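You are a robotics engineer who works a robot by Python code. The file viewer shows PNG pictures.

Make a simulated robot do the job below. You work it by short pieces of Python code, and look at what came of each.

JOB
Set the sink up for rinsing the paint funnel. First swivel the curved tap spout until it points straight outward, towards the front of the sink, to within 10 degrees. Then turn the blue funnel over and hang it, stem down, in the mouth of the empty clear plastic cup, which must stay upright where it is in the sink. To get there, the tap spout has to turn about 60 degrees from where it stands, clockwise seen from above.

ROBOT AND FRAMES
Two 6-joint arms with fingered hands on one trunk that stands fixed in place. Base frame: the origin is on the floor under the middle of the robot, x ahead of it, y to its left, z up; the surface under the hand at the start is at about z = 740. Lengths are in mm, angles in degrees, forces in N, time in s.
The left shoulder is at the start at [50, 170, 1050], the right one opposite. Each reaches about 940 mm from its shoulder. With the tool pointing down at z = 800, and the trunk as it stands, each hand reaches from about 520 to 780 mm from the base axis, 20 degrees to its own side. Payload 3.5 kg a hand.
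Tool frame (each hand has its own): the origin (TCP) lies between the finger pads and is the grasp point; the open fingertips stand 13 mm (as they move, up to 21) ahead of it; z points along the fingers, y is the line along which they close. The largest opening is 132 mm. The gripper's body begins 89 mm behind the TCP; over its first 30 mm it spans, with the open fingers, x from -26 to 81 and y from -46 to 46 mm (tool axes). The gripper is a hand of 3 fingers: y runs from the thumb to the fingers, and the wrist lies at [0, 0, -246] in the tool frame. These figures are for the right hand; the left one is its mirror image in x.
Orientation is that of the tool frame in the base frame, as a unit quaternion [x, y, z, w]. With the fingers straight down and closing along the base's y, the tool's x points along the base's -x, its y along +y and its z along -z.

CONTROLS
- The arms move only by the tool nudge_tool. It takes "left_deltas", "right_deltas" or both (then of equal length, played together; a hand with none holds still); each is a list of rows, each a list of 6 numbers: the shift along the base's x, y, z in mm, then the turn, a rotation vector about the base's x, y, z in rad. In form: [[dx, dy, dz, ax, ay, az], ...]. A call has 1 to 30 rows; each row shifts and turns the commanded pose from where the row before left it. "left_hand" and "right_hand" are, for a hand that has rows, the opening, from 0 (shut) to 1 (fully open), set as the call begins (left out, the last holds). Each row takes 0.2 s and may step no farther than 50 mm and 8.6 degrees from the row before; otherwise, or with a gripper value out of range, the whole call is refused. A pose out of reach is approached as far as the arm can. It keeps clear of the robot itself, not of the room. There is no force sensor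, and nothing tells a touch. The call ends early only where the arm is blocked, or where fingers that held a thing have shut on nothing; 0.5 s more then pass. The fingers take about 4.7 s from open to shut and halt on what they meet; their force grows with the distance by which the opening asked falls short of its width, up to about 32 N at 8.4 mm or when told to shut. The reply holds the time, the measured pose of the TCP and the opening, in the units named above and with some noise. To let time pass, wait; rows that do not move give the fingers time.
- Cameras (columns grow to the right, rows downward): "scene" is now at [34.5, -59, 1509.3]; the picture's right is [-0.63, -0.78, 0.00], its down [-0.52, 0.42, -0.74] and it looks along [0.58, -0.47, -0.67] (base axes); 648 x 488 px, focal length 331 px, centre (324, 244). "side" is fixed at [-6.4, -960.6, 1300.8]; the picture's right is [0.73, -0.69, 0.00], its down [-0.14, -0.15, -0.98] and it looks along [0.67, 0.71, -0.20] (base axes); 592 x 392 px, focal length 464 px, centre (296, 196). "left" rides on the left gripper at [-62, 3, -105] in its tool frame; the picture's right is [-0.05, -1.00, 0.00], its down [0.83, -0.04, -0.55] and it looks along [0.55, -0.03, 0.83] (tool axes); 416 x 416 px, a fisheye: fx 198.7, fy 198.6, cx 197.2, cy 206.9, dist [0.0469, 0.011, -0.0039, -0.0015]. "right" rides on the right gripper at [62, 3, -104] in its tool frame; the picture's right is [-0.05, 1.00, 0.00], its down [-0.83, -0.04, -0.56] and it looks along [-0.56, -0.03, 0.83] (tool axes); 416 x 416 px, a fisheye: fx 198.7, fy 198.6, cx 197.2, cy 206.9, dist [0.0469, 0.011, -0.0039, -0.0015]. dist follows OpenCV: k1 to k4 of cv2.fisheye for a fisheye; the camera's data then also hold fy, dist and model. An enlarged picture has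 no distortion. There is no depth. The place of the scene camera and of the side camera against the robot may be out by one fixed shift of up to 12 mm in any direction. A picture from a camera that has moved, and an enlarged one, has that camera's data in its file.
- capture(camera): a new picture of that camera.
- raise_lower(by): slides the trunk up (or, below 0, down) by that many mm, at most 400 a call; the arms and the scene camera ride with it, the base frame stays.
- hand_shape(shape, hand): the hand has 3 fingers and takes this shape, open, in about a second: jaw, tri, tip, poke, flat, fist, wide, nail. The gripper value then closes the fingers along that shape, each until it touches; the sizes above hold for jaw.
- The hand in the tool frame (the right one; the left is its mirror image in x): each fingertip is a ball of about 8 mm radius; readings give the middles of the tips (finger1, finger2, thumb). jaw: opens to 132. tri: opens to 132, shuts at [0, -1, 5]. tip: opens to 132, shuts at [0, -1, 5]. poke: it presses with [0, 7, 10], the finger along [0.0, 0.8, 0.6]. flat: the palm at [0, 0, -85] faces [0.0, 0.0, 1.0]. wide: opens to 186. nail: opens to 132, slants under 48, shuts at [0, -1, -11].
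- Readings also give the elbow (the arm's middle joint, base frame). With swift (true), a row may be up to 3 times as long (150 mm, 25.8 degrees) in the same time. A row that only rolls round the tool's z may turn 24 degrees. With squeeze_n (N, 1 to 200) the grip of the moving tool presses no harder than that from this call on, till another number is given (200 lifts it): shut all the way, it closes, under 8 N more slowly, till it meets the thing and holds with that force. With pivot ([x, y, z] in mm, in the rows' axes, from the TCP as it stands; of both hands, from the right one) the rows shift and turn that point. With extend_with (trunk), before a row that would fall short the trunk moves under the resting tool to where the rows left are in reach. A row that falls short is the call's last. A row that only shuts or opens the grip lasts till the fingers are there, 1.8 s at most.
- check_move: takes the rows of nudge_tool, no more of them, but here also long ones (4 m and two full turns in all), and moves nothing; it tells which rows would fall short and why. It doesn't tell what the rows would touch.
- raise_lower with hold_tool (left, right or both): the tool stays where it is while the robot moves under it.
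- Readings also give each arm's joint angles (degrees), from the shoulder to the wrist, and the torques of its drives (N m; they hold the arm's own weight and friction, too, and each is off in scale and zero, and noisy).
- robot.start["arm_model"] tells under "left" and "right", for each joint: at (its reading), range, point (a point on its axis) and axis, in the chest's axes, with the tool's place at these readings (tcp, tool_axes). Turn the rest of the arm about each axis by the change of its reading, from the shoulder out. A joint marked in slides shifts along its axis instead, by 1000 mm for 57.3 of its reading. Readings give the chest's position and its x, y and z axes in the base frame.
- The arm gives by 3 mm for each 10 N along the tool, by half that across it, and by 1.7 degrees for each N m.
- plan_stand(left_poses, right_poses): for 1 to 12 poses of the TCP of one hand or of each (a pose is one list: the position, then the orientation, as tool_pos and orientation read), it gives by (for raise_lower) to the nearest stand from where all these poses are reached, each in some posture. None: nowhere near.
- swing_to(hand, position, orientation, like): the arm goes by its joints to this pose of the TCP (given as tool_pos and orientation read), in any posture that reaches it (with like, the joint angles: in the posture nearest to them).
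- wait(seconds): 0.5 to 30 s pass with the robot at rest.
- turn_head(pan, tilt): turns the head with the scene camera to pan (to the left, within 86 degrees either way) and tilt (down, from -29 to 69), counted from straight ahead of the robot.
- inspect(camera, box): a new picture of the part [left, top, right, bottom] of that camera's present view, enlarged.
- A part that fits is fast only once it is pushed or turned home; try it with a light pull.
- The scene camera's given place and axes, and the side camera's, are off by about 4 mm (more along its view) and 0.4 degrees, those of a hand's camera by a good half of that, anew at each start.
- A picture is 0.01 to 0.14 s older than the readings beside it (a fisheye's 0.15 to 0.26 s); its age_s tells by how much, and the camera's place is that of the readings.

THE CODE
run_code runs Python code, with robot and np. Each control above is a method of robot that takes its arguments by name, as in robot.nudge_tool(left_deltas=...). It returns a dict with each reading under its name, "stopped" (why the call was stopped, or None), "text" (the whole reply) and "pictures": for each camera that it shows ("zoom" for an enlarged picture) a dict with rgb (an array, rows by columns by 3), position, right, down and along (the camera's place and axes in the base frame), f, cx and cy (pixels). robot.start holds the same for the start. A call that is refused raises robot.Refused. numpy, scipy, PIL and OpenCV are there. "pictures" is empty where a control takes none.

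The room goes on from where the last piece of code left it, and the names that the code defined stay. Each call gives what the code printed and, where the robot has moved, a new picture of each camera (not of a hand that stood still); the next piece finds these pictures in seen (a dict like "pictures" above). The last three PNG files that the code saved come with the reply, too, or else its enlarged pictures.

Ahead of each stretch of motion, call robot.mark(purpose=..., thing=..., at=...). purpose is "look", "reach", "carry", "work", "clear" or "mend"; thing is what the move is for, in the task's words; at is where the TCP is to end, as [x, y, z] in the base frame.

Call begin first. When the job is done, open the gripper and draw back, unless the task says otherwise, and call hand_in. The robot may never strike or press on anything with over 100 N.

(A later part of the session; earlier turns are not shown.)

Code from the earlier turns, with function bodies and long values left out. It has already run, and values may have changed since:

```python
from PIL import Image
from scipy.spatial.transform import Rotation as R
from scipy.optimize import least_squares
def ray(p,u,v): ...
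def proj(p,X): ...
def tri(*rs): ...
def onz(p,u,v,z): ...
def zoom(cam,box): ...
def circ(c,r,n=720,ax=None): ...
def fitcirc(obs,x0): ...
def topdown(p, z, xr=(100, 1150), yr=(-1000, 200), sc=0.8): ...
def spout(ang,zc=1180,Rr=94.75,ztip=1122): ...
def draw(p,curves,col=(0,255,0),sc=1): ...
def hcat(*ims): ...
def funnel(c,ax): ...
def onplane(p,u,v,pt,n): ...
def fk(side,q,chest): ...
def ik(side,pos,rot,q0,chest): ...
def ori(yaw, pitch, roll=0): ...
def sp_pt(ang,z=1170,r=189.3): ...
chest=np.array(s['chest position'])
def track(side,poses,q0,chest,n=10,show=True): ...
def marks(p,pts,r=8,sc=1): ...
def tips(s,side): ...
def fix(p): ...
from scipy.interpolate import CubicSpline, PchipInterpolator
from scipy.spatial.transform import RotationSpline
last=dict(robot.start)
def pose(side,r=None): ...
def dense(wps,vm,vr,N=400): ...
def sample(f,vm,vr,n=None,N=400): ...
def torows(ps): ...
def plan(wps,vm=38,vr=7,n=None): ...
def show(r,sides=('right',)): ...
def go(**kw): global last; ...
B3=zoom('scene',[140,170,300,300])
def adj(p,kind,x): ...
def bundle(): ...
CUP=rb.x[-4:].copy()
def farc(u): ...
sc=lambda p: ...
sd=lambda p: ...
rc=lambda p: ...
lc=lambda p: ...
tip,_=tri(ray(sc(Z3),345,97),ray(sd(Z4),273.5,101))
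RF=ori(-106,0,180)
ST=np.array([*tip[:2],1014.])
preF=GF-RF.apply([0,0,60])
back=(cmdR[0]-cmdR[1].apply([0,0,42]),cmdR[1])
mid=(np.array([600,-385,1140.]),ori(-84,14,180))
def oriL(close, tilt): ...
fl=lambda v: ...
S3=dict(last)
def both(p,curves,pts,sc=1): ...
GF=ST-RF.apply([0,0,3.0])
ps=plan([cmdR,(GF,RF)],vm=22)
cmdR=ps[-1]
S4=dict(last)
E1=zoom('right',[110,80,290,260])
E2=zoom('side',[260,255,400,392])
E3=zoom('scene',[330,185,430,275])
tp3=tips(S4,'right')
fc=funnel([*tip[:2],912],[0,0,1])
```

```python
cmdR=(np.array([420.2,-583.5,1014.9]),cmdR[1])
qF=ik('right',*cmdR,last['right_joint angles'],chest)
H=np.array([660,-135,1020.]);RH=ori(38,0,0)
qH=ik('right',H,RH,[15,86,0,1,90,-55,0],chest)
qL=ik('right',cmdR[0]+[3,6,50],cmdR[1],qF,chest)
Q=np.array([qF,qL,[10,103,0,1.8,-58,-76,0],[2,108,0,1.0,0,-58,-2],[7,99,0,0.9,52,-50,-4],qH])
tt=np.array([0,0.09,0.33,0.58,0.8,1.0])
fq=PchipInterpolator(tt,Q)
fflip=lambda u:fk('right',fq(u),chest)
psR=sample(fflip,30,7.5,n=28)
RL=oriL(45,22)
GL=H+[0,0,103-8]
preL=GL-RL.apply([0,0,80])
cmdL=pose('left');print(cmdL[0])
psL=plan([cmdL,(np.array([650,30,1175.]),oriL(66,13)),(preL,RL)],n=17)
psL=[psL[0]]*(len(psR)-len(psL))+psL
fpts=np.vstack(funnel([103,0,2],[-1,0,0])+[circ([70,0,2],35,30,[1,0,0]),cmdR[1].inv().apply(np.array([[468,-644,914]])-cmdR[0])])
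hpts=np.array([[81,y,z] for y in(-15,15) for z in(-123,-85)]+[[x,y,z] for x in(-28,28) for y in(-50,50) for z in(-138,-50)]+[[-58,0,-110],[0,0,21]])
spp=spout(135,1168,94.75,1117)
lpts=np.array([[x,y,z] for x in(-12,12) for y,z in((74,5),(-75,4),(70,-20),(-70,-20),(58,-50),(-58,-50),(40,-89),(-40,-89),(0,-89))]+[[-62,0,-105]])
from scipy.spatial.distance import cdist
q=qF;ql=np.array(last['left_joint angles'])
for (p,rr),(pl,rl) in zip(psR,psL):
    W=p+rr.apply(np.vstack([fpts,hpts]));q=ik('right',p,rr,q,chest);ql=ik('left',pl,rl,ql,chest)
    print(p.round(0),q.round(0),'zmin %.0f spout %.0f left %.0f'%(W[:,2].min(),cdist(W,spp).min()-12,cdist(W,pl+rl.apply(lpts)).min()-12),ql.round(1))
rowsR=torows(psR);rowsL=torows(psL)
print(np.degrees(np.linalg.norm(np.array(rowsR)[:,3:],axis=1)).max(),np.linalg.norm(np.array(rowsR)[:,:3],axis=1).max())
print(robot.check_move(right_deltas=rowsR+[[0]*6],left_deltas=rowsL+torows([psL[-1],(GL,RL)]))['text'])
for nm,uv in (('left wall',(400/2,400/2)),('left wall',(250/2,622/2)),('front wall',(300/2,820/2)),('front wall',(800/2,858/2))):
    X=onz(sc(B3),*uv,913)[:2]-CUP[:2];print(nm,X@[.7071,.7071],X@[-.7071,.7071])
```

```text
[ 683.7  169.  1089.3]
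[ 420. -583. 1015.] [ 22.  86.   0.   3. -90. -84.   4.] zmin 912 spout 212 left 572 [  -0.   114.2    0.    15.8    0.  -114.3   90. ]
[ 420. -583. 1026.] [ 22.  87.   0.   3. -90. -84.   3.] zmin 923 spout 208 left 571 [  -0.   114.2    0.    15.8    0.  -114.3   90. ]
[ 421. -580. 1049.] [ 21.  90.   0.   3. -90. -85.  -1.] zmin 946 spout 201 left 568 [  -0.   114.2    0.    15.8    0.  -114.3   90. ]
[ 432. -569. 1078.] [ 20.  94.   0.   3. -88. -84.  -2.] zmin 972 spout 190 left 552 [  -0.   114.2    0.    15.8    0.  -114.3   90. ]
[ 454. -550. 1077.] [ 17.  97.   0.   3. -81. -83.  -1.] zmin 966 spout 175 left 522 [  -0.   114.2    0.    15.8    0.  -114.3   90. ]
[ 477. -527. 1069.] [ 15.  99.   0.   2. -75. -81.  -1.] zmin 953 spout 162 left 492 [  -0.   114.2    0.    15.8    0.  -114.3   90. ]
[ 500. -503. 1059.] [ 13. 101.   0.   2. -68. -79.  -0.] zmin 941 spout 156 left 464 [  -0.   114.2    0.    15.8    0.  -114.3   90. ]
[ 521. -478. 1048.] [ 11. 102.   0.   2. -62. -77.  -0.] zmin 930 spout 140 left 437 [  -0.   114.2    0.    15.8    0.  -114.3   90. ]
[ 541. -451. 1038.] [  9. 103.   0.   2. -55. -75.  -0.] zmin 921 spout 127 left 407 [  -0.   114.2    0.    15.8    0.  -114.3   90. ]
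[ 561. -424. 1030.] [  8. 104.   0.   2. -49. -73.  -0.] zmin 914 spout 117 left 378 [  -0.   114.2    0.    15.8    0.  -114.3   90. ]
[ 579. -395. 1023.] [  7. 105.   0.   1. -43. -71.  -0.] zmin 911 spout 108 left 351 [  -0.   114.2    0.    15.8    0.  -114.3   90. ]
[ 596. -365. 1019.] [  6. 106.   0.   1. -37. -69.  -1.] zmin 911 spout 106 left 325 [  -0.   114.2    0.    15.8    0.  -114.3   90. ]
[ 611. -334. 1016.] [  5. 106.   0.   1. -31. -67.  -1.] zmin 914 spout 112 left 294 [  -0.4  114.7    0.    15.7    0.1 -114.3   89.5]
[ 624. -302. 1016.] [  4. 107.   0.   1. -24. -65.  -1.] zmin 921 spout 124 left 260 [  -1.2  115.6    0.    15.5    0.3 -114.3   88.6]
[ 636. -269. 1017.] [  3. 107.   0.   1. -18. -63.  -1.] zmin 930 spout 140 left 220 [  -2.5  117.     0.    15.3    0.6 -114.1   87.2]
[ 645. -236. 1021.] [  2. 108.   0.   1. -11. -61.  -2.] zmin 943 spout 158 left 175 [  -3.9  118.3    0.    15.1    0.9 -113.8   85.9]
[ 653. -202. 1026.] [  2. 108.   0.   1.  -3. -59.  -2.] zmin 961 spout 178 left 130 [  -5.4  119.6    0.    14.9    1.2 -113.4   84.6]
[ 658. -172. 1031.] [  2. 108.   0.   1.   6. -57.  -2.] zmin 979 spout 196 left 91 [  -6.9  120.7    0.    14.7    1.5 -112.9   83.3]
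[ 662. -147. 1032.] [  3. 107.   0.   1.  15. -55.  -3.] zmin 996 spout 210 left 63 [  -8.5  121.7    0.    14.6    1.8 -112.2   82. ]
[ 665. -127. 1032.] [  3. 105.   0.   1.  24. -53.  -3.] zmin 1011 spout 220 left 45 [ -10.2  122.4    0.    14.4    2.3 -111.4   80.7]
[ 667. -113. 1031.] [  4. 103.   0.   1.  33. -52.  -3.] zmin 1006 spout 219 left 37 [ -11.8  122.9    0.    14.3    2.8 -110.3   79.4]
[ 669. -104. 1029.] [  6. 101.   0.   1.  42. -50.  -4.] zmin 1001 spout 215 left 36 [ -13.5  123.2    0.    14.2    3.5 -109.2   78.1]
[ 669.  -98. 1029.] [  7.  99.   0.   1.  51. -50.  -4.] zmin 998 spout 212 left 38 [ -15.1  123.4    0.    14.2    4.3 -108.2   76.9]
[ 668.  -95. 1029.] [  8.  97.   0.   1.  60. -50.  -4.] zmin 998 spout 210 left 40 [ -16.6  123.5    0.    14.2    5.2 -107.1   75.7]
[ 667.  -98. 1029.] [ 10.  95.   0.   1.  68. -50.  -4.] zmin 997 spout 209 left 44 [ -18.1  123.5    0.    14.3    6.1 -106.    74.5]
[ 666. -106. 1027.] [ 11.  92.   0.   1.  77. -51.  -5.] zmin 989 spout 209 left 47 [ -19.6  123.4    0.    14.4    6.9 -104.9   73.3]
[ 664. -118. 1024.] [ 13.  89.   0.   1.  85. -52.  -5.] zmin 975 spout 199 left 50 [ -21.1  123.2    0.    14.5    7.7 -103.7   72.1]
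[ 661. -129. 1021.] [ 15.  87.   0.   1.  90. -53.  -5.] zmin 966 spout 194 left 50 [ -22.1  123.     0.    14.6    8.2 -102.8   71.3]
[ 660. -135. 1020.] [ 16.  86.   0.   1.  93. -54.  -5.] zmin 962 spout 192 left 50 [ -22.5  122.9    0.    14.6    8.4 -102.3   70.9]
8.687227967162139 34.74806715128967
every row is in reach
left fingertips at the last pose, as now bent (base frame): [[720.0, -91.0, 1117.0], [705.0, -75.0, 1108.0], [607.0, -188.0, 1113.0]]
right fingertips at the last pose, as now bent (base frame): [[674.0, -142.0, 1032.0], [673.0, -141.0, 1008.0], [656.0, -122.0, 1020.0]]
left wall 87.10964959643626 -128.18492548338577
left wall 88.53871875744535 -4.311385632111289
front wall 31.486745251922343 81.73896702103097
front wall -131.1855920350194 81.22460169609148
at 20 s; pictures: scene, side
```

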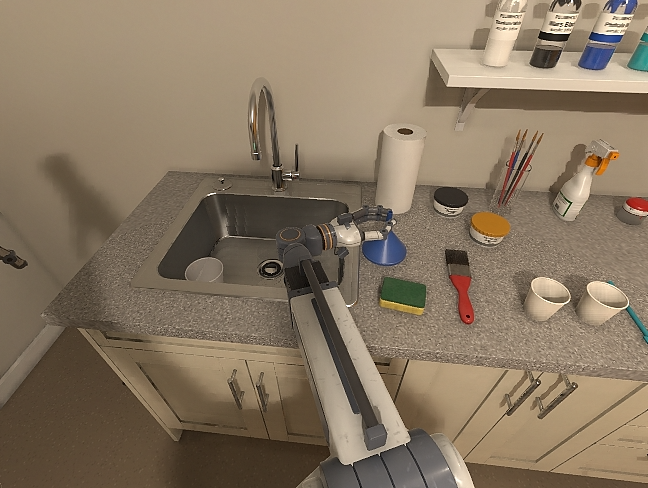

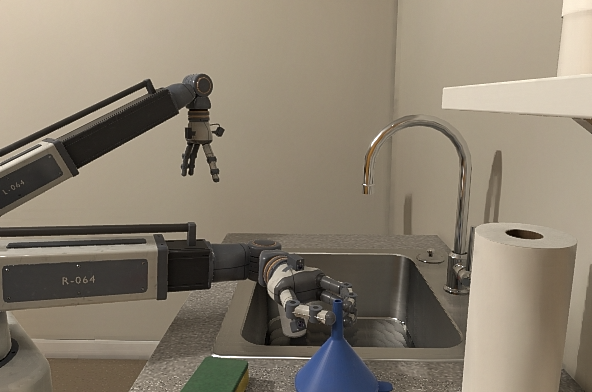

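```python
Q=np.array([qF,qF*0.5+qL*0.5,[12,102,0,1.8,-58,-70,0],[5,108,0,1.0,0,-50,-2],[9,101,0,0.9,52,-46,-4],qH])
fq=PchipInterpolator(tt,Q)
n=30
w=np.ones(n);w[:5]=[0,0.1,0.35,0.65,0.9];w[-3:]=[0.85,0.6,0.3]
sN=np.r_[0,np.cumsum(w)]/w.sum()
Rk=R.concatenate([cmdR[1],fk('right',Q[2],chest)[1],fk('right',Q[3],chest)[1],fk('right',Q[4],chest)[1],RH])
dk=np.r_[0,np.cumsum([(Rk[i+1]*Rk[i].inv()).magnitude() for i in range(4)])];print(np.degrees(dk));dk/=dk[-1]
rs=RotationSpline(dk,Rk)
P0_=cmdR[0]
fxy=CubicSpline([0,0.25,0.55,0.8,1],[P0_[:2],[535,-465],[632,-290],[658,-185],H[:2]],bc_type='natural')
fz=PchipInterpolator([0,1,2,4,8,14,22,28,30],[P0_[2],P0_[2]+7,P0_[2]+22,P0_[2]+50,1078,1078,1058,1026,H[2]])
psR=[(np.array([*fxy(sN[i]),float(fz(i))]),rs(min(sN[i],1))) for i in range(n+1)]
psL=plan([cmdL,(np.array([650,30,1170.]),oriL(66,14)),(preL,RL)],n=17)
psL=[psL[0]]*(len(psR)-len(psL))+psL
q=qF;ql=np.array(last['left_joint angles'])
for (p,rr),(pl,rl) in zip(psR,psL):
    W=p+rr.apply(np.vstack([fpts,hpts]));q=ik('right',p,rr,q,chest);ql=ik('left',pl,rl,ql,chest)
    print(p.round(0),q.round(1),'zmin %.0f spout %.0f left %.0f'%(W[:,2].min(),cdist(W,spp).min()-12,cdist(W,pl+rl.apply(lpts)).min()-12))
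rowsR=torows(psR);rowsL=torows(psL)
print(np.degrees(np.linalg.norm(np.array(rowsR)[:,3:],axis=1)).max(),np.linalg.norm(np.array(rowsR)[:,:3],axis=1).max())
print(robot.check_move(right_deltas=rowsR,left_deltas=rowsL)['text'])
```

```text
[  0.     43.445 108.758 158.606 201.683]
[ 420. -584. 1015.] [ 21.9  85.7   0.    3.1 -90.5 -84.2   4.3] zmin 912 spout 212 left 572
[ 420. -584. 1022.] [ 21.9  86.5   0.    3.  -90.4 -84.2   3.4] zmin 919 spout 210 left 572
[ 422. -582. 1037.] [ 21.6  88.6   0.    2.9 -89.6 -83.9   1.6] zmin 933 spout 204 left 569
[ 429. -576. 1053.] [ 20.8  91.6   0.    2.7 -87.4 -83.1  -0.6] zmin 947 spout 196 left 560
[ 441. -565. 1065.] [ 19.3  94.8   0.    2.5 -83.4 -81.8  -2.3] zmin 956 spout 188 left 542
[ 457. -549. 1070.] [ 17.6  97.9   0.    2.1 -78.1 -79.9  -3.2] zmin 957 spout 178 left 519
[ 475. -531. 1074.] [ 16.  101.    0.    1.8 -72.1 -77.7  -4.1] zmin 958 spout 169 left 496
[ 493. -513. 1077.] [ 14.8 103.8   0.    1.5 -65.9 -75.4  -4.7] zmin 959 spout 165 left 476
[ 511. -494. 1078.] [ 13.9 106.2   0.    1.1 -59.4 -73.   -5.2] zmin 960 spout 147 left 455
[ 528. -474. 1078.] [ 13.4 108.2   0.    0.8 -52.6 -70.4  -5.9] zmin 961 spout 126 left 433
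[ 544. -453. 1078.] [ 13.1 109.9   0.    0.5 -45.4 -67.9  -6.8] zmin 963 spout 109 left 412
[ 560. -431. 1078.] [ 13.1 111.4   0.    0.2 -37.8 -65.3  -7.9] zmin 967 spout 95 left 393
[ 574. -408. 1078.] [ 13.4 112.5   0.    0.  -29.8 -63.   -9.1] zmin 972 spout 94 left 376
[ 588. -384. 1078.] [ 13.8 113.1   0.   -0.1 -21.5 -60.8 -10.4] zmin 978 spout 107 left 357
[ 600. -361. 1078.] [ 14.3 113.4   0.   -0.2 -13.  -58.9 -11.7] zmin 986 spout 100 left 327
[ 612. -337. 1078.] [ 14.9 113.2   0.   -0.3  -4.5 -57.2 -12.9] zmin 995 spout 97 left 294
[ 622. -315. 1076.] [ 15.5 112.6   0.   -0.3   4.  -55.8 -13.9] zmin 1004 spout 100 left 259
[ 631. -293. 1074.] [ 16.1 111.6   0.   -0.2  12.4 -54.6 -14.6] zmin 1014 spout 110 left 225
[ 638. -273. 1071.] [ 16.5 110.3   0.   -0.1  20.5 -53.8 -14.9] zmin 1025 spout 119 left 194
[ 644. -254. 1068.] [ 17.  108.7   0.   -0.   28.3 -53.2 -14.8] zmin 1036 spout 123 left 166
[ 649. -237. 1065.] [ 17.3 107.    0.    0.   35.9 -52.8 -14.4] zmin 1036 spout 127 left 141
[ 652. -221. 1062.] [ 17.5 105.1   0.    0.1  43.1 -52.6 -13.7] zmin 1029 spout 133 left 116
[ 655. -206. 1058.] [ 17.6 103.1   0.    0.2  50.  -52.6 -12.6] zmin 1023 spout 140 left 90
[ 657. -192. 1054.] [ 17.6 100.9   0.    0.3  56.6 -52.5 -11.4] zmin 1018 spout 148 left 70
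[ 658. -180. 1048.] [ 17.5  98.5   0.    0.4  63.1 -52.6 -10.2] zmin 1012 spout 159 left 54
[ 659. -169. 1042.] [ 17.4  96.    0.    0.4  69.3 -52.7  -9. ] zmin 1007 spout 170 left 45
[ 660. -159. 1036.] [ 17.1  93.4   0.    0.5  75.5 -52.9  -7.7] zmin 1000 spout 178 left 41
[ 660. -150. 1030.] [ 16.7  90.8   0.    0.6  81.6 -53.1  -6.5] zmin 986 spout 183 left 41
[ 660. -143. 1026.] [ 16.2  88.6   0.    0.7  87.  -53.4  -5.5] zmin 975 spout 186 left 45
[ 660. -138. 1023.] [ 15.8  86.9   0.    0.7  90.8 -53.6  -5. ] zmin 967 spout 190 left 49
[ 660. -135. 1020.] [ 15.5  86.    0.    0.7  92.9 -53.7  -4.9] zmin 962 spout 192 left 50
8.041192251286223 27.287795873476174
right hand would fall short: row 13, 15 (row 13: joint 3 at its end (1 is at the shoulder); short by 26.0 mm and 8.0 degrees; another posture of the arm reaches the last pose; with extend_with the robot looks for a place from which the rows are in reach)
left fingertips at the last pose, as now bent (base frame): [[699.0, -69.0, 1191.0], [683.0, -54.0, 1182.0], [586.0, -167.0, 1188.0]]
right fingertips at the last pose, as now bent (base frame): [[674.0, -142.0, 1032.0], [673.0, -141.0, 1008.0], [656.0, -121.0, 1019.0]]
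at 20 s; pictures: scene, side
```

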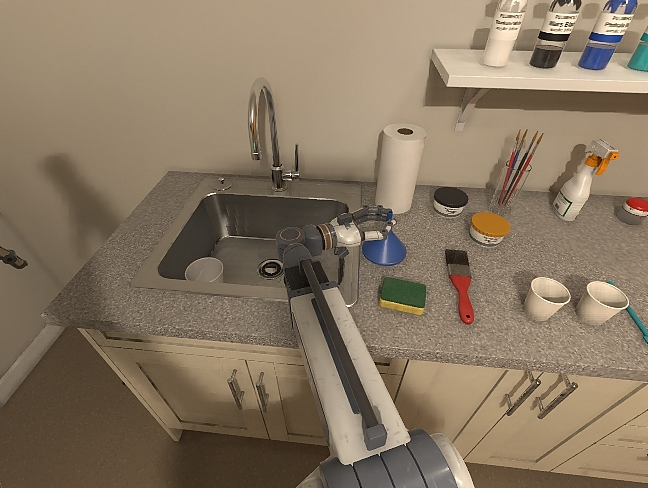

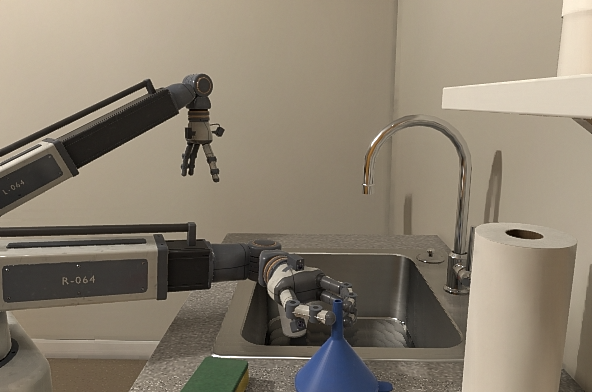

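```python
H=np.array([664,-135,1020.]);GL=H+[0,0,103-8];preL=GL-RL.apply([0,0,80])
fxy=CubicSpline([0,0.25,0.55,0.8,1],[P0_[:2],[556,-452],[652,-268],[668,-172],H[:2]],bc_type='natural')
psR=[(np.array([*fxy(sN[i]),float(fz(i))]),rs(min(sN[i],1))) for i in range(n+1)]
psL=plan([cmdL,(np.array([655,30,1168.]),oriL(66,15)),(preL,RL)],n=17)
psL=[psL[0]]*(len(psR)-len(psL))+psL
q=qF;ql=np.array(last['left_joint angles']);tab=[]
for (p,rr),(pl,rl) in zip(psR,psL):
    W=p+rr.apply(np.vstack([fpts,hpts]));q=ik('right',p,rr,q,chest);ql=ik('left',pl,rl,ql,chest)
    tab.append([q[3],cdist(W,spp).min()-12,cdist(W,pl+rl.apply(lpts)).min()-12,ql[5],-ql[3]])
mn=np.min(tab,0);print(mn)
rowsR=torows(psR);rowsL=torows(psL)
t=robot.check_move(right_deltas=rowsR,left_deltas=rowsL)['text'];print(t)
if t.startswith('every row') and mn[1]>60 and mn[2]>30:
    robot.mark(purpose="carry",thing="blue funnel",at=fl(H))
    r=go(right_deltas=rowsR,left_deltas=rowsL);cmdR=psR[-1];cmdL=psL[-1];print(cmdR[0],cmdL[0])
```

```text
[   0.548   85.754   37.849 -114.35   -15.777]
every row is in reach
left fingertips at the last pose, as now bent (base frame): [[703.0, -70.0, 1191.0], [687.0, -54.0, 1182.0], [589.0, -167.0, 1188.0]]
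right fingertips at the last pose, as now bent (base frame): [[677.0, -142.0, 1032.0], [676.0, -141.0, 1008.0], [660.0, -121.0, 1019.0]]
t 27.5 stopped None chest [0.9, -1.4, 1049.3]
  left tool_pos [641.2, -112.7, 1190.3]
  left orientation [0.375, 0.907, -0.075, 0.174]
  left finger_gap 131.9
  left fingertips [[-12.3, 74.3, 5.5], [12.1, 74.4, 5.4], [0.1, -75.5, 3.5]]
  left joint angles [-22.4, 123.1, 0.0, 14.8, 8.7, -102.6, 70.9]
  left joint torques [0.45, 15.29, 1.34, 14.97, -0.15, 0.09, -0.02]
  right tool_pos [663.2, -133.3, 1018.8]
  right orientation [0.669, 0.233, 0.667, -0.23]
  right finger_gap 11.7
  right fingertips [[12.0, 14.4, 5.2], [-12.2, 13.1, 4.9], [0.2, -13.0, 3.5]]
  right joint angles [15.6, 86.2, 0.0, 0.9, 92.5, -53.9, -4.7]
  right joint torques [0.52, 11.63, 0.27, -1.27, 0.83, -0.14, -0.17]
[ 664. -135. 1020.] [ 642.809 -113.809 1189.175]
at 28 s; pictures: scene, right, left, side
```

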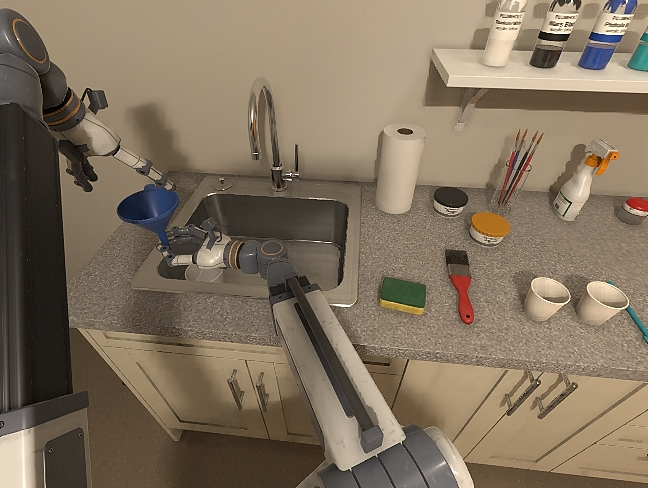

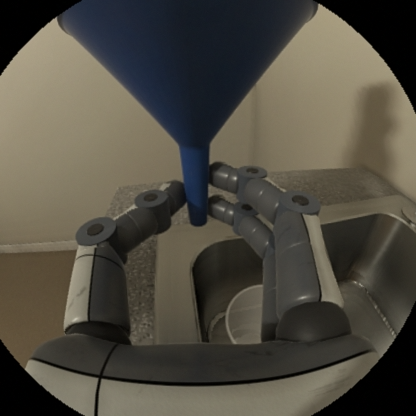

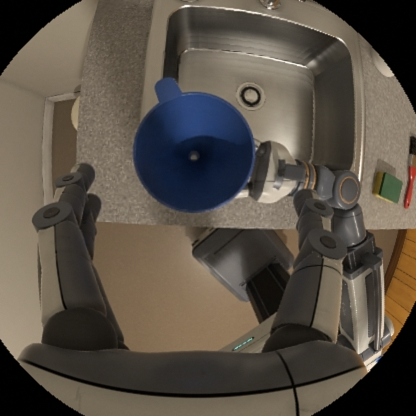

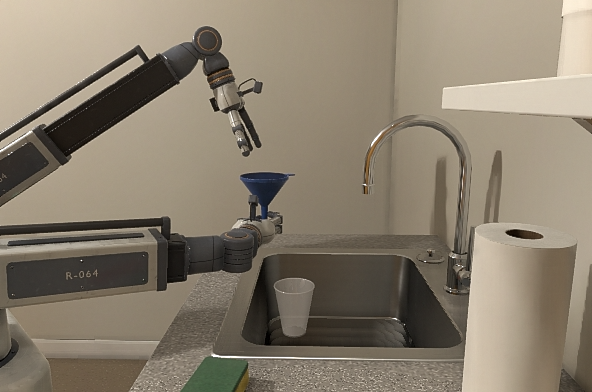

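```python
S5=dict(last)
G1=zoom('left',[115,70,275,230]);G2=zoom('side',[200,125,330,235]);G3=zoom('scene',[55,150,205,270])
Tr,Rr=pose('right');fc=funnel(Tr+Rr.apply([103,0,1.7]),Rr.apply([-1,0,0]))
tl=np.vstack([tips(S5,'left'),tips(S5,'right')])
Image.fromarray(hcat(both(lc(G1),fc,[],sc=2),both(sd(G2),fc,tl,sc=2))).save('g1.png')
Image.fromarray(both(sc(G3),fc,tl,sc=2)).save('g2.png')
print(Tr+Rr.apply([103,0,1.7]))
```

```text
[ 664.668 -131.74  1121.792]
at 28 s; pictures: g2.png
```

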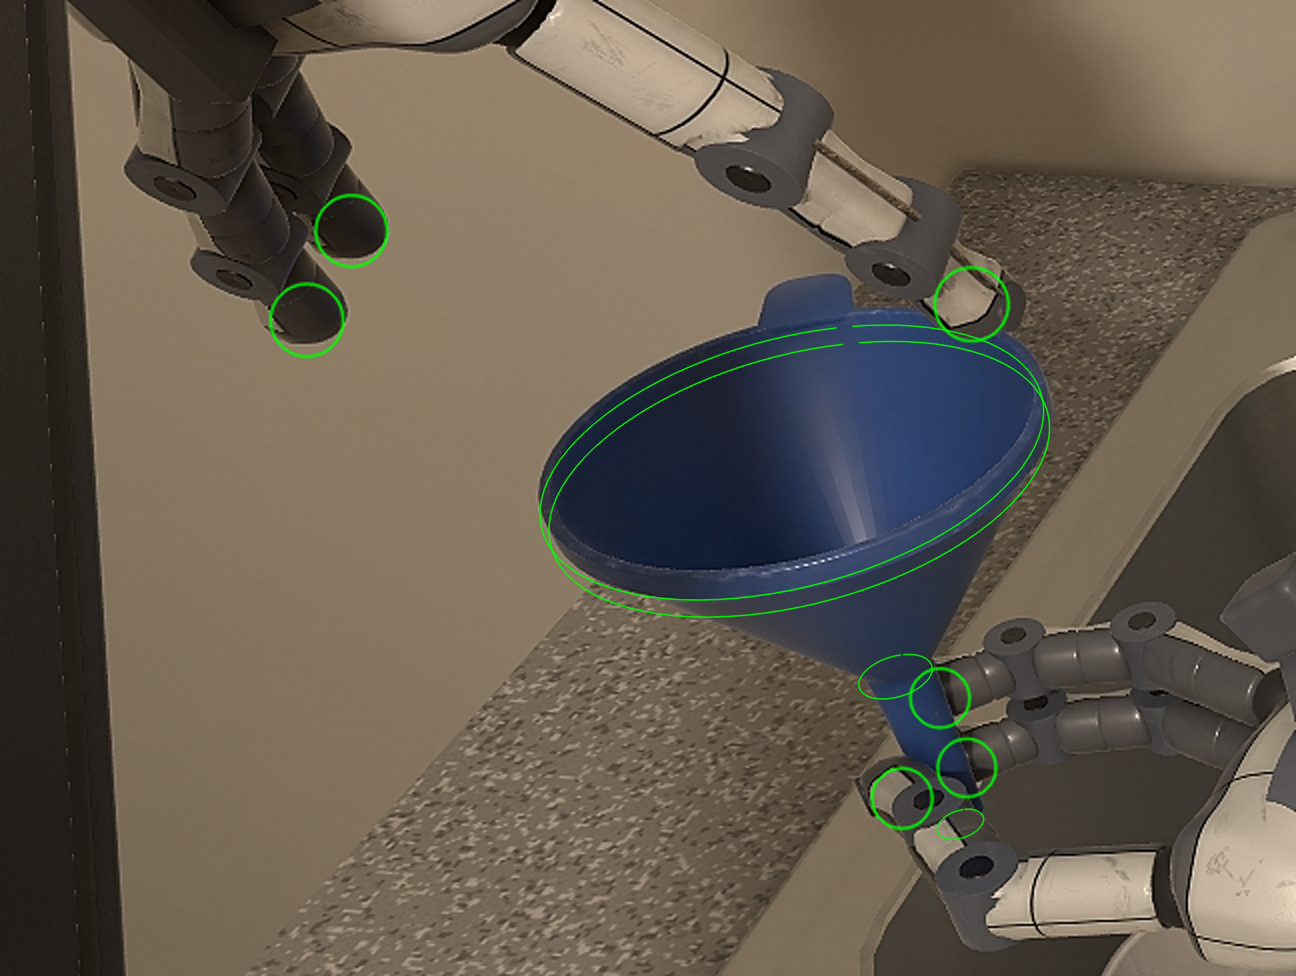

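View /workdir/runs/start0/g1.png

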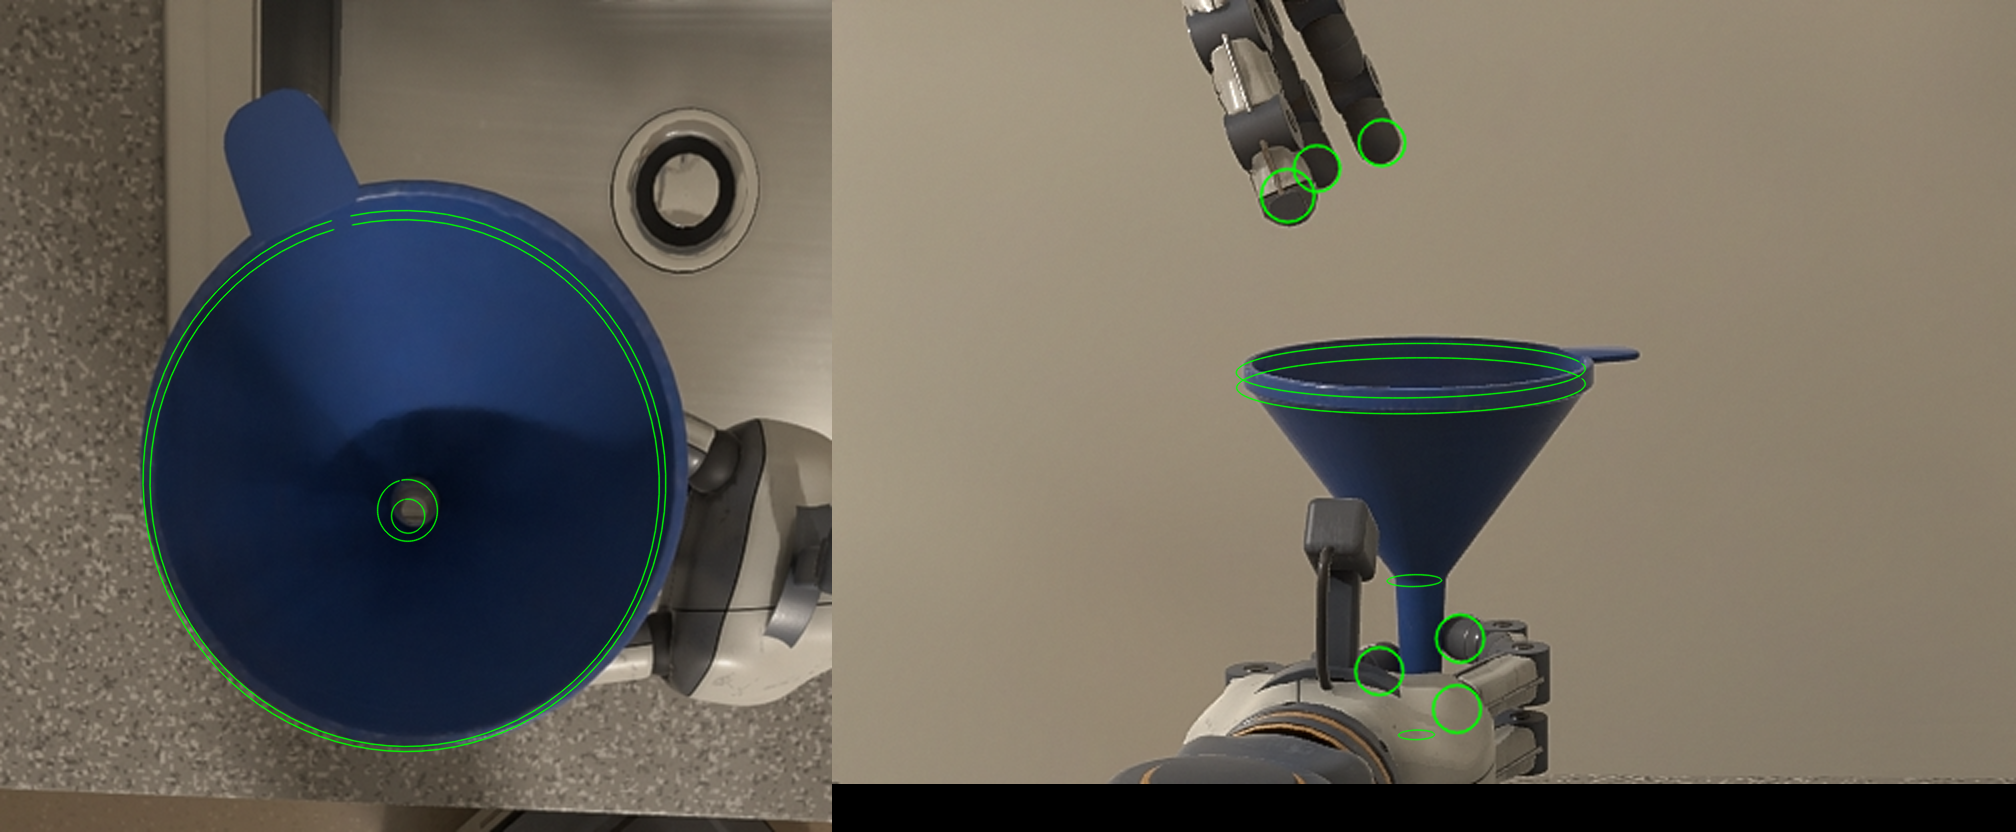

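```python
def fitc(obs,x0):
    def f(c):
        return [np.linalg.norm(onz(p,u,v,c[2])[:2]-c[:2])-c[3] for p,pts in obs for u,v in pts]
    r=least_squares(f,x0);return r.x,r.fun
h=lambda pts,dx=0:[((u-dx)/2,v/2) for u,v in pts]
obs=[(lc(G1),h([(141,467),(688,467),(410,179),(410,745)])),(sd(G2),h([(1243,364),(1593,362)],832)),(sc(G3),h([(880,309),(538,492),(1049,395),(690,581)]))]
print(fitc(obs,[665,-133,1124,57]))
obs[1][1].extend(h([(1418,337),(1418,391)],832))
print(fitcirc(obs,[665,-133,1124,57]))
print(fitcirc(obs[1:],[665,-133,1124,57]))
ms=[robot.capture(camera='left') for i in range(4)]
for m in ms: print(m.get('left_tool_pos'),m.get('right_tool_pos'),m['pictures']['left']['position'])
```

```text
(array([ 665.547, -134.734, 1125.357,   57.692]), array([-0.093,  1.424,  1.056, -0.345, -0.452, -0.235, -1.201,  0.833, -0.824, -0.165]))
(array([ 665.778, -134.94 , 1125.281,   57.989]), array([ 0.916, -2.643, -1.349,  0.669,  0.629,  1.073,  2.245, -1.226,  1.759, -1.706,  2.735,  0.31 ]))
(array([ 666.637, -133.887, 1124.522,   57.498]), array([ 0.046,  0.861,  1.343, -0.516,  0.046, -0.704, -0.58 ,  1.015]))
None None [ 657.1 -124.4 1311.4]
None None [ 657.1 -124.4 1311.4]
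None None [ 657.1 -124.4 1311.4]
None None [ 657.1 -124.4 1311.4]
at 28 s; pictures: none, as the robot has not moved
```

```python
cmdL=(cmdL[0]+[-1.2,0.8,0.8],cmdL[1])
wv=np.array([-.7071,.7071,0])
GL=np.array([666,-134.5,1118.3])-1.0*wv
ps=plan([cmdL,(GL,RL)],vm=20)
robot.mark(purpose="reach",thing="blue funnel",at=fl(GL))
r=go(left_deltas=torows(ps));cmdL=ps[-1];print(GL)
if r['stopped'] is None and np.linalg.norm(np.array(r['left_tool_pos'])-GL)<3:
    r=go(left_deltas=[[0]*6],left_hand=0.0,squeeze_n=10)
S6=dict(last)
G1=zoom('left',[60,50,340,330]);G2=zoom('side',[200,125,330,235]);G3=zoom('scene',[70,150,220,270])
tl=np.vstack([tips(S6,'left'),tips(S6,'right')])
Image.fromarray(hcat(G1['rgb'],marks(sd(G2),tl),marks(sc(G3),tl))).save('g3.png')
```

```text
t 29.1 stopped None chest [1.0, -1.5, 1049.3]
  left tool_pos [667.1, -135.4, 1120.8]
  left orientation [0.375, 0.908, -0.074, 0.173]
  left finger_gap 131.9
  left fingertips [[-12.3, 74.3, 5.5], [12.1, 74.4, 5.4], [0.1, -75.5, 3.5]]
  left joint angles [-23.4, 116.5, 0.0, 14.4, 8.2, -96.0, 70.7]
  left joint torques [-0.12, 15.79, 1.39, 12.14, 0.0, 0.16, -0.03]
[ 666.707 -135.207 1118.3  ]
t 31.0 stopped None chest [1.0, -1.5, 1049.3]
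  left tool_pos [667.0, -135.3, 1121.0]
  left orientation [0.375, 0.907, -0.075, 0.174]
  left finger_gap 104.7
  left fingertips [[-12.2, 59.7, 4.6], [12.1, 59.7, 5.1], [-0.4, -62.5, 3.8]]
  left joint angles [-23.3, 116.5, 0.0, 14.4, 8.2, -96.0, 70.7]
  left joint torques [0.42, 16.1, 0.82, 12.1, -0.12, 0.27, -0.05]
at 31 s; pictures: scene, right, left, side, g3.png
```

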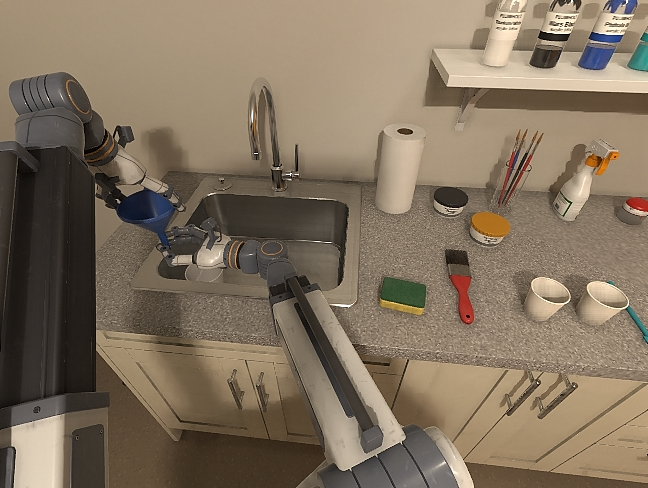

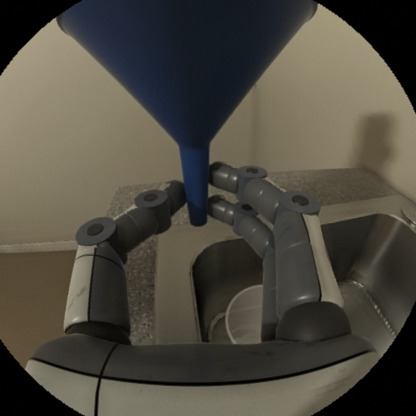

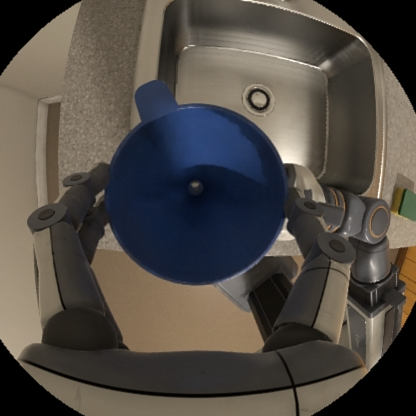

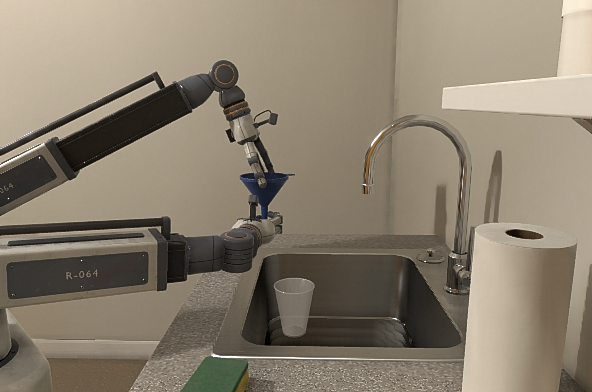

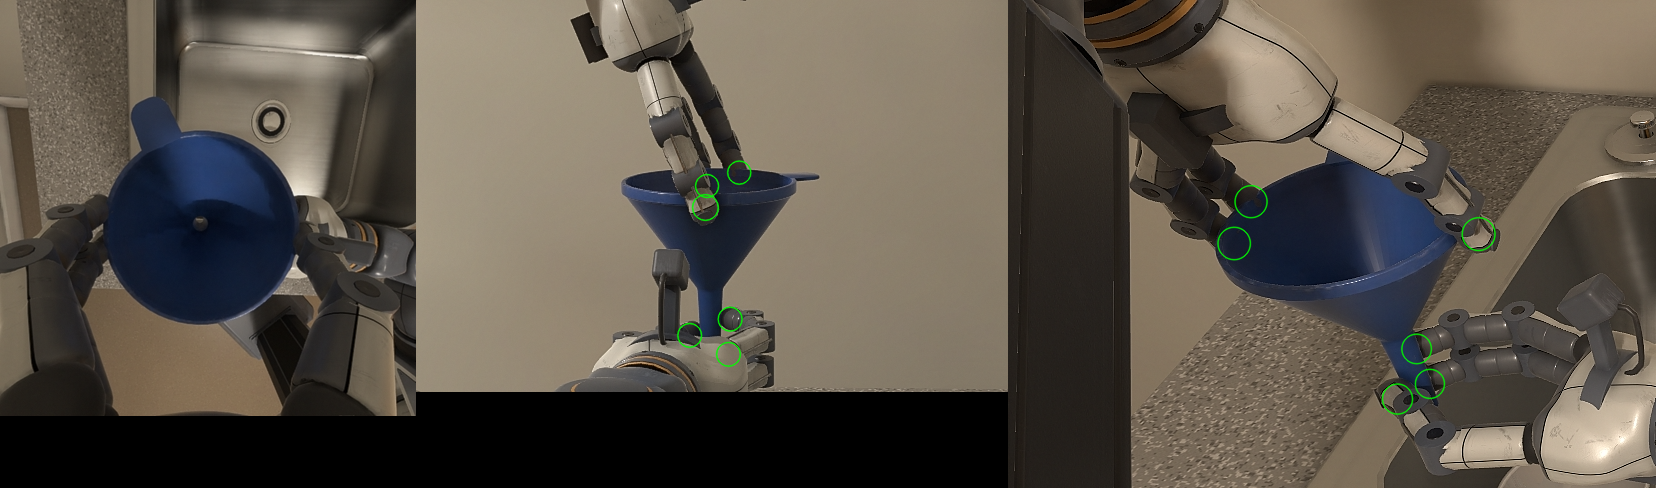

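```python
J1=zoom('left',[65,150,145,240]);J2=zoom('left',[260,160,340,240]);J3=zoom('scene',[90,165,195,240]);J4=zoom('side',[225,140,320,205])
Image.fromarray(np.vstack([np.pad(hcat(marks(lc(J1),tl[:3]),marks(lc(J2),tl[:3])),((0,0),(0,408),(0,0))),hcat(J3['rgb'],J4['rgb'])])).save('j.png')
```

```text
at 31 s; pictures: j.png
```

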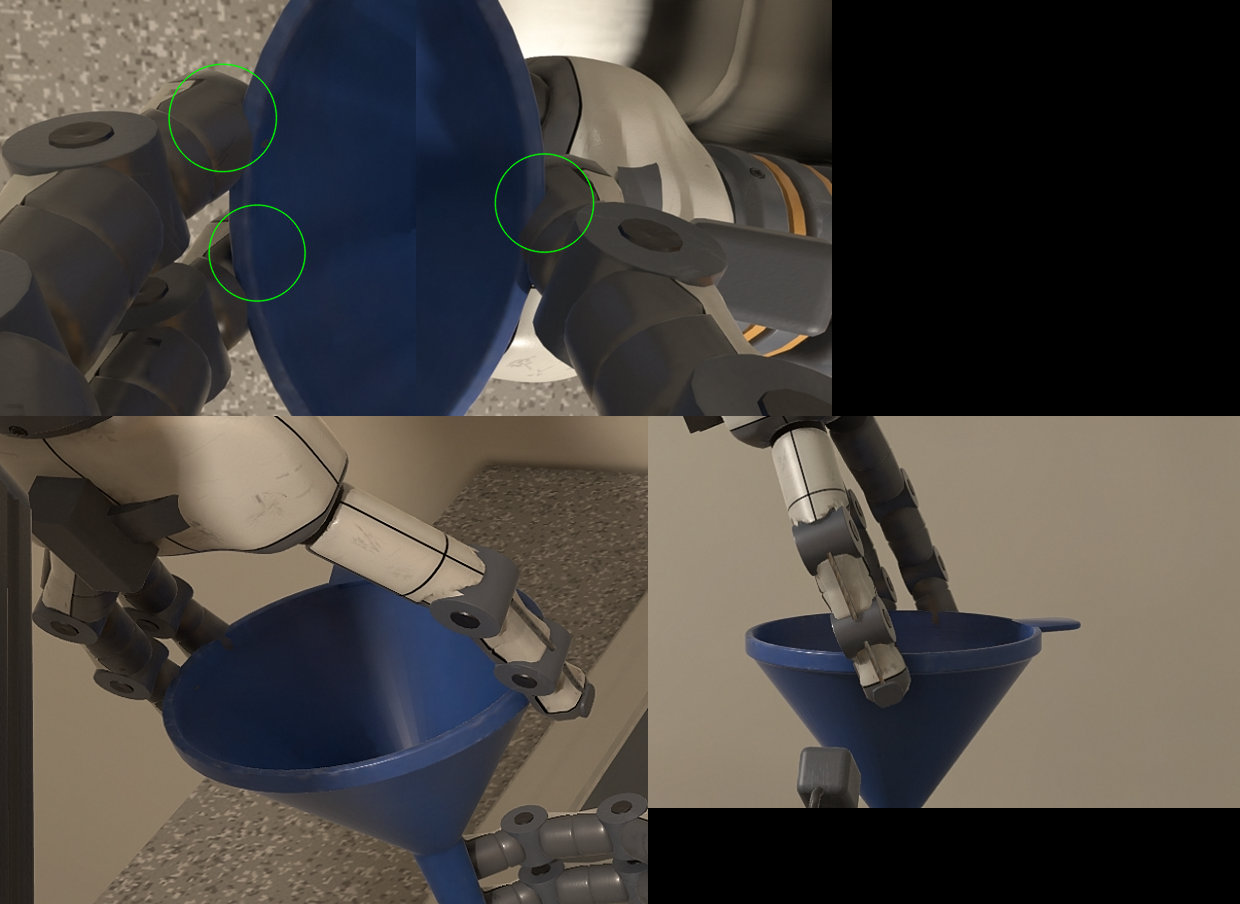

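```python
RE=np.array([569,-313,1045.])
robot.mark(purpose="clear",thing="blue funnel",at=fl(RE))
r=go(right_deltas=[[0]*6],right_hand=0.38)
show(r,['left'])
S7=dict(last)
psR=plan([cmdR,(cmdR[0]+[-26,-54,3],cmdR[1]),(RE,cmdR[1])],vm=32)
q=qH
for p,rr in psR:
    q=ik('right',p,rr,q,chest);print(p.round(0),q.round(1),rr.inv().apply(np.array([666,-134.5,p[2]])-p).round(0))
print(robot.check_move(right_deltas=torows(psR))['text'])
J3=zoom('scene',[90,165,215,275]);J4=zoom('side',[205,140,340,235])
fc=funnel([666,-134.5,1125],[0,0,-1])
Image.fromarray(hcat(draw(sc(J3),fc),draw(sd(J4),fc))).save('k.png')
```

```text
t 32.4 stopped None chest [1.0, -1.5, 1049.3]
  right tool_pos [663.3, -133.4, 1018.8]
  right orientation [0.669, 0.232, 0.668, -0.23]
  right finger_gap 50.5
  right fingertips [[12.4, 33.7, 4.4], [-11.6, 32.9, 4.9], [0.3, -34.4, 4.0]]
  right joint angles [15.6, 86.3, 0.0, 0.9, 92.5, -53.9, -4.7]
  right joint torques [0.22, 11.37, 0.07, -0.82, 0.83, -0.05, -0.11]
t 32.4 stopped None chest [1.0, -1.5, 1049.3]
  left tool_pos [667.0, -135.2, 1121.1]
  left orientation [0.375, 0.907, -0.075, 0.174]
  left finger_gap 102.3
  left fingertips [[-11.7, 58.5, 4.6], [12.1, 59.7, 5.1], [0.0, -62.0, 4.3]]
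  left joint angles [-23.3, 116.5, 0.0, 14.4, 8.2, -96.0, 70.7]
  left joint torques [-0.42, 16.05, 1.14, 12.08, -0.08, 0.3, -0.01]
[ 664. -135. 1020.] [ 15.4  86.    0.    1.   92.9 -53.5  -4.9] [-0.  1.  2.]
[ 660. -144. 1020.] [ 16.7  86.    0.    0.9  92.8 -54.8  -4.8] [-0. -4. 11.]
[ 652. -161. 1021.] [ 19.2  86.1   0.    0.7  92.4 -57.3  -4.6] [ -0. -12.  28.]
[ 639. -187. 1023.] [ 23.1  86.3   0.    0.6  92.  -61.1  -4.1] [ -0. -25.  54.]
[ 625. -213. 1025.] [ 26.9  86.6   0.    0.5  91.5 -65.   -3.6] [ -0. -37.  80.]
[ 612. -239. 1029.] [ 30.8  87.1   0.    0.5  91.1 -68.8  -3. ] [ -0. -49. 107.]
[ 598. -264. 1033.] [ 34.6  87.7   0.    0.6  90.7 -72.7  -2.3] [ -0. -60. 133.]
[ 584. -289. 1039.] [ 38.4  88.5   0.    0.8  90.3 -76.4  -1.5] [ -0. -71. 160.]
[ 574. -305. 1043.] [ 40.9  89.    0.    0.9  90.1 -78.9  -1. ] [ -0. -78. 177.]
[ 569. -313. 1045.] [ 42.1  89.3   0.    1.   90.1 -80.1  -0.7] [ -0. -81. 186.]
every row is in reach
right fingertips at the last pose, as now bent (base frame): [[594.0, -335.0, 1056.0], [594.0, -335.0, 1032.0], [552.0, -283.0, 1044.0]]
at 32 s; pictures: scene, right, side, k.png
```

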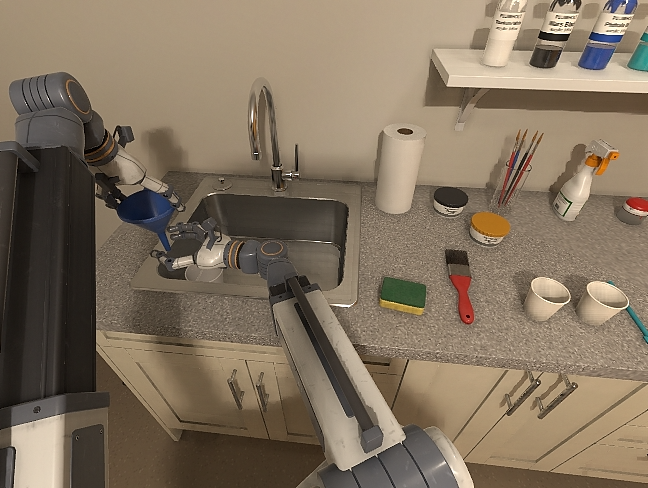

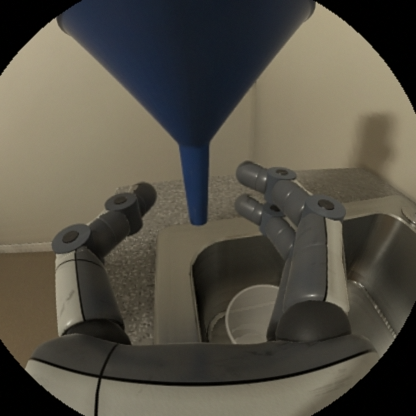

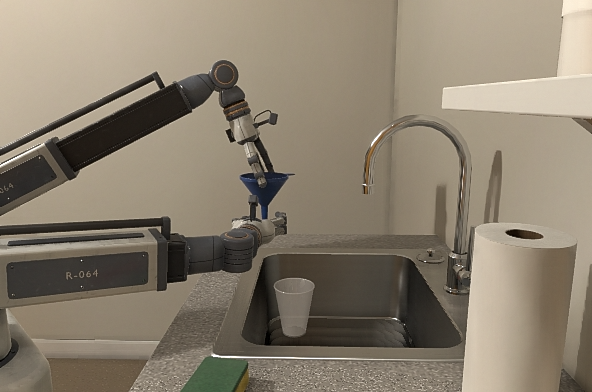

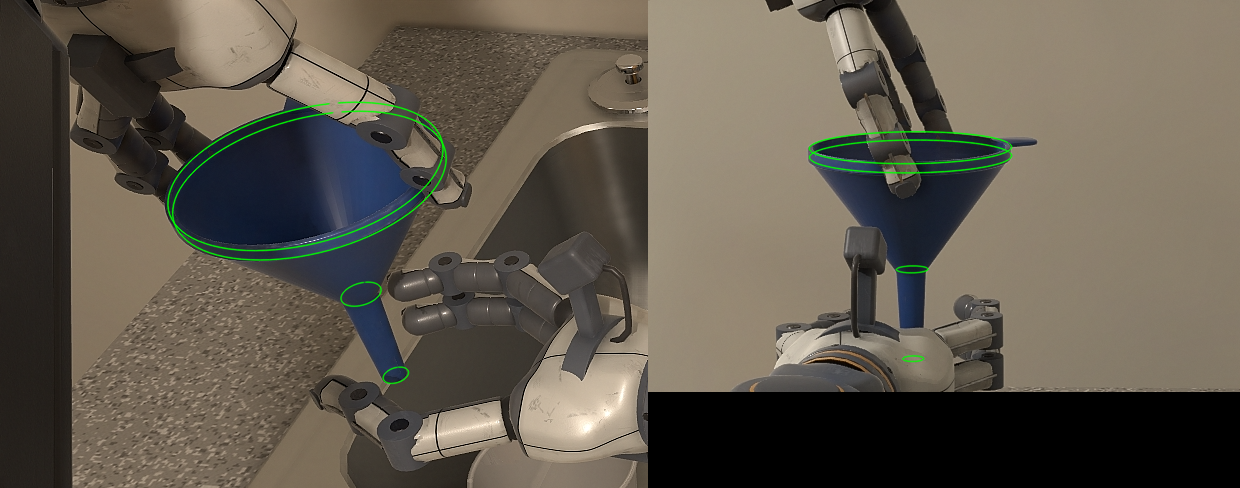

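```python
r=go(right_deltas=torows(psR),right_hand=0.8);cmdR=psR[-1]
cmdL=(np.array([667.0,-135.3,1120.5]),cmdL[1])
off=np.array([667.0,-135.3,1121.0])-np.array([665.7,-134.3,1125.3])
SEAT=np.array([CUP[0],CUP[1]-0.7,882.])+off
psL=plan([cmdL,(SEAT+[-5,9,140],RL),(SEAT+[0,0,80],RL),(SEAT+[0,0,24],RL)],vm=26)
t=robot.check_move(left_deltas=torows(psL+[(SEAT,RL)]))['text'];print(t)
if r['stopped'] is None and t.startswith('every row') and r['left_finger_gap']>95:
    robot.mark(purpose="carry",thing="blue funnel",at=fl(SEAT))
    r=go(left_deltas=torows(psL));cmdL=psL[-1];print(cmdL[0])
S8=dict(last)
K1=zoom('scene',[135,205,255,305]);K2=zoom('side',[240,240,350,345]);K3=zoom('right',[135,110,255,230])
fc=funnel(pose('left')[0]-off,[0,0,-1]);cupc=[circ(CUP[:3],CUP[3],90)]
Image.fromarray(hcat(draw(sc(K1),fc+cupc),draw(sd(K2),fc+cupc),draw(rc(K3),fc+cupc))).save('l.png')
```

```text
t 35.2 stopped None chest [1.0, -0.9, 1049.7]
  right tool_pos [569.5, -311.5, 1044.4]
  right orientation [0.669, 0.232, 0.667, -0.23]
  right finger_gap 104.7
  right fingertips [[12.1, 60.4, 6.2], [-12.7, 60.9, 5.1], [0.5, -61.4, 4.8]]
  right joint angles [42.1, 89.5, 0.0, 1.0, 89.9, -80.3, -0.6]
  right joint torques [0.1, 11.2, 0.38, 0.88, 0.98, -0.01, -0.09]
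every row is in reach
left fingertips at the last pose, as now bent (base frame): [[753.0, -168.0, 877.0], [738.0, -152.0, 868.0], [660.0, -245.0, 874.0]]
t 38.0 stopped None chest [1.0, -1.0, 1049.7]
  left tool_pos [703.1, -201.1, 900.5]
  left orientation [0.375, 0.907, -0.075, 0.174]
  left finger_gap 102.3
  left fingertips [[-11.7, 58.5, 4.6], [12.1, 59.7, 5.1], [0.0, -62.0, 4.3]]
  left joint angles [-27.4, 96.9, 0.0, 14.1, 6.9, -76.1, 72.0]
  left joint torques [0.45, 18.06, 1.3, 4.1, -0.04, 0.34, -0.1]
[ 702.968 -200.789  901.7  ]
at 38 s; pictures: scene, right, left, side, l.png
```

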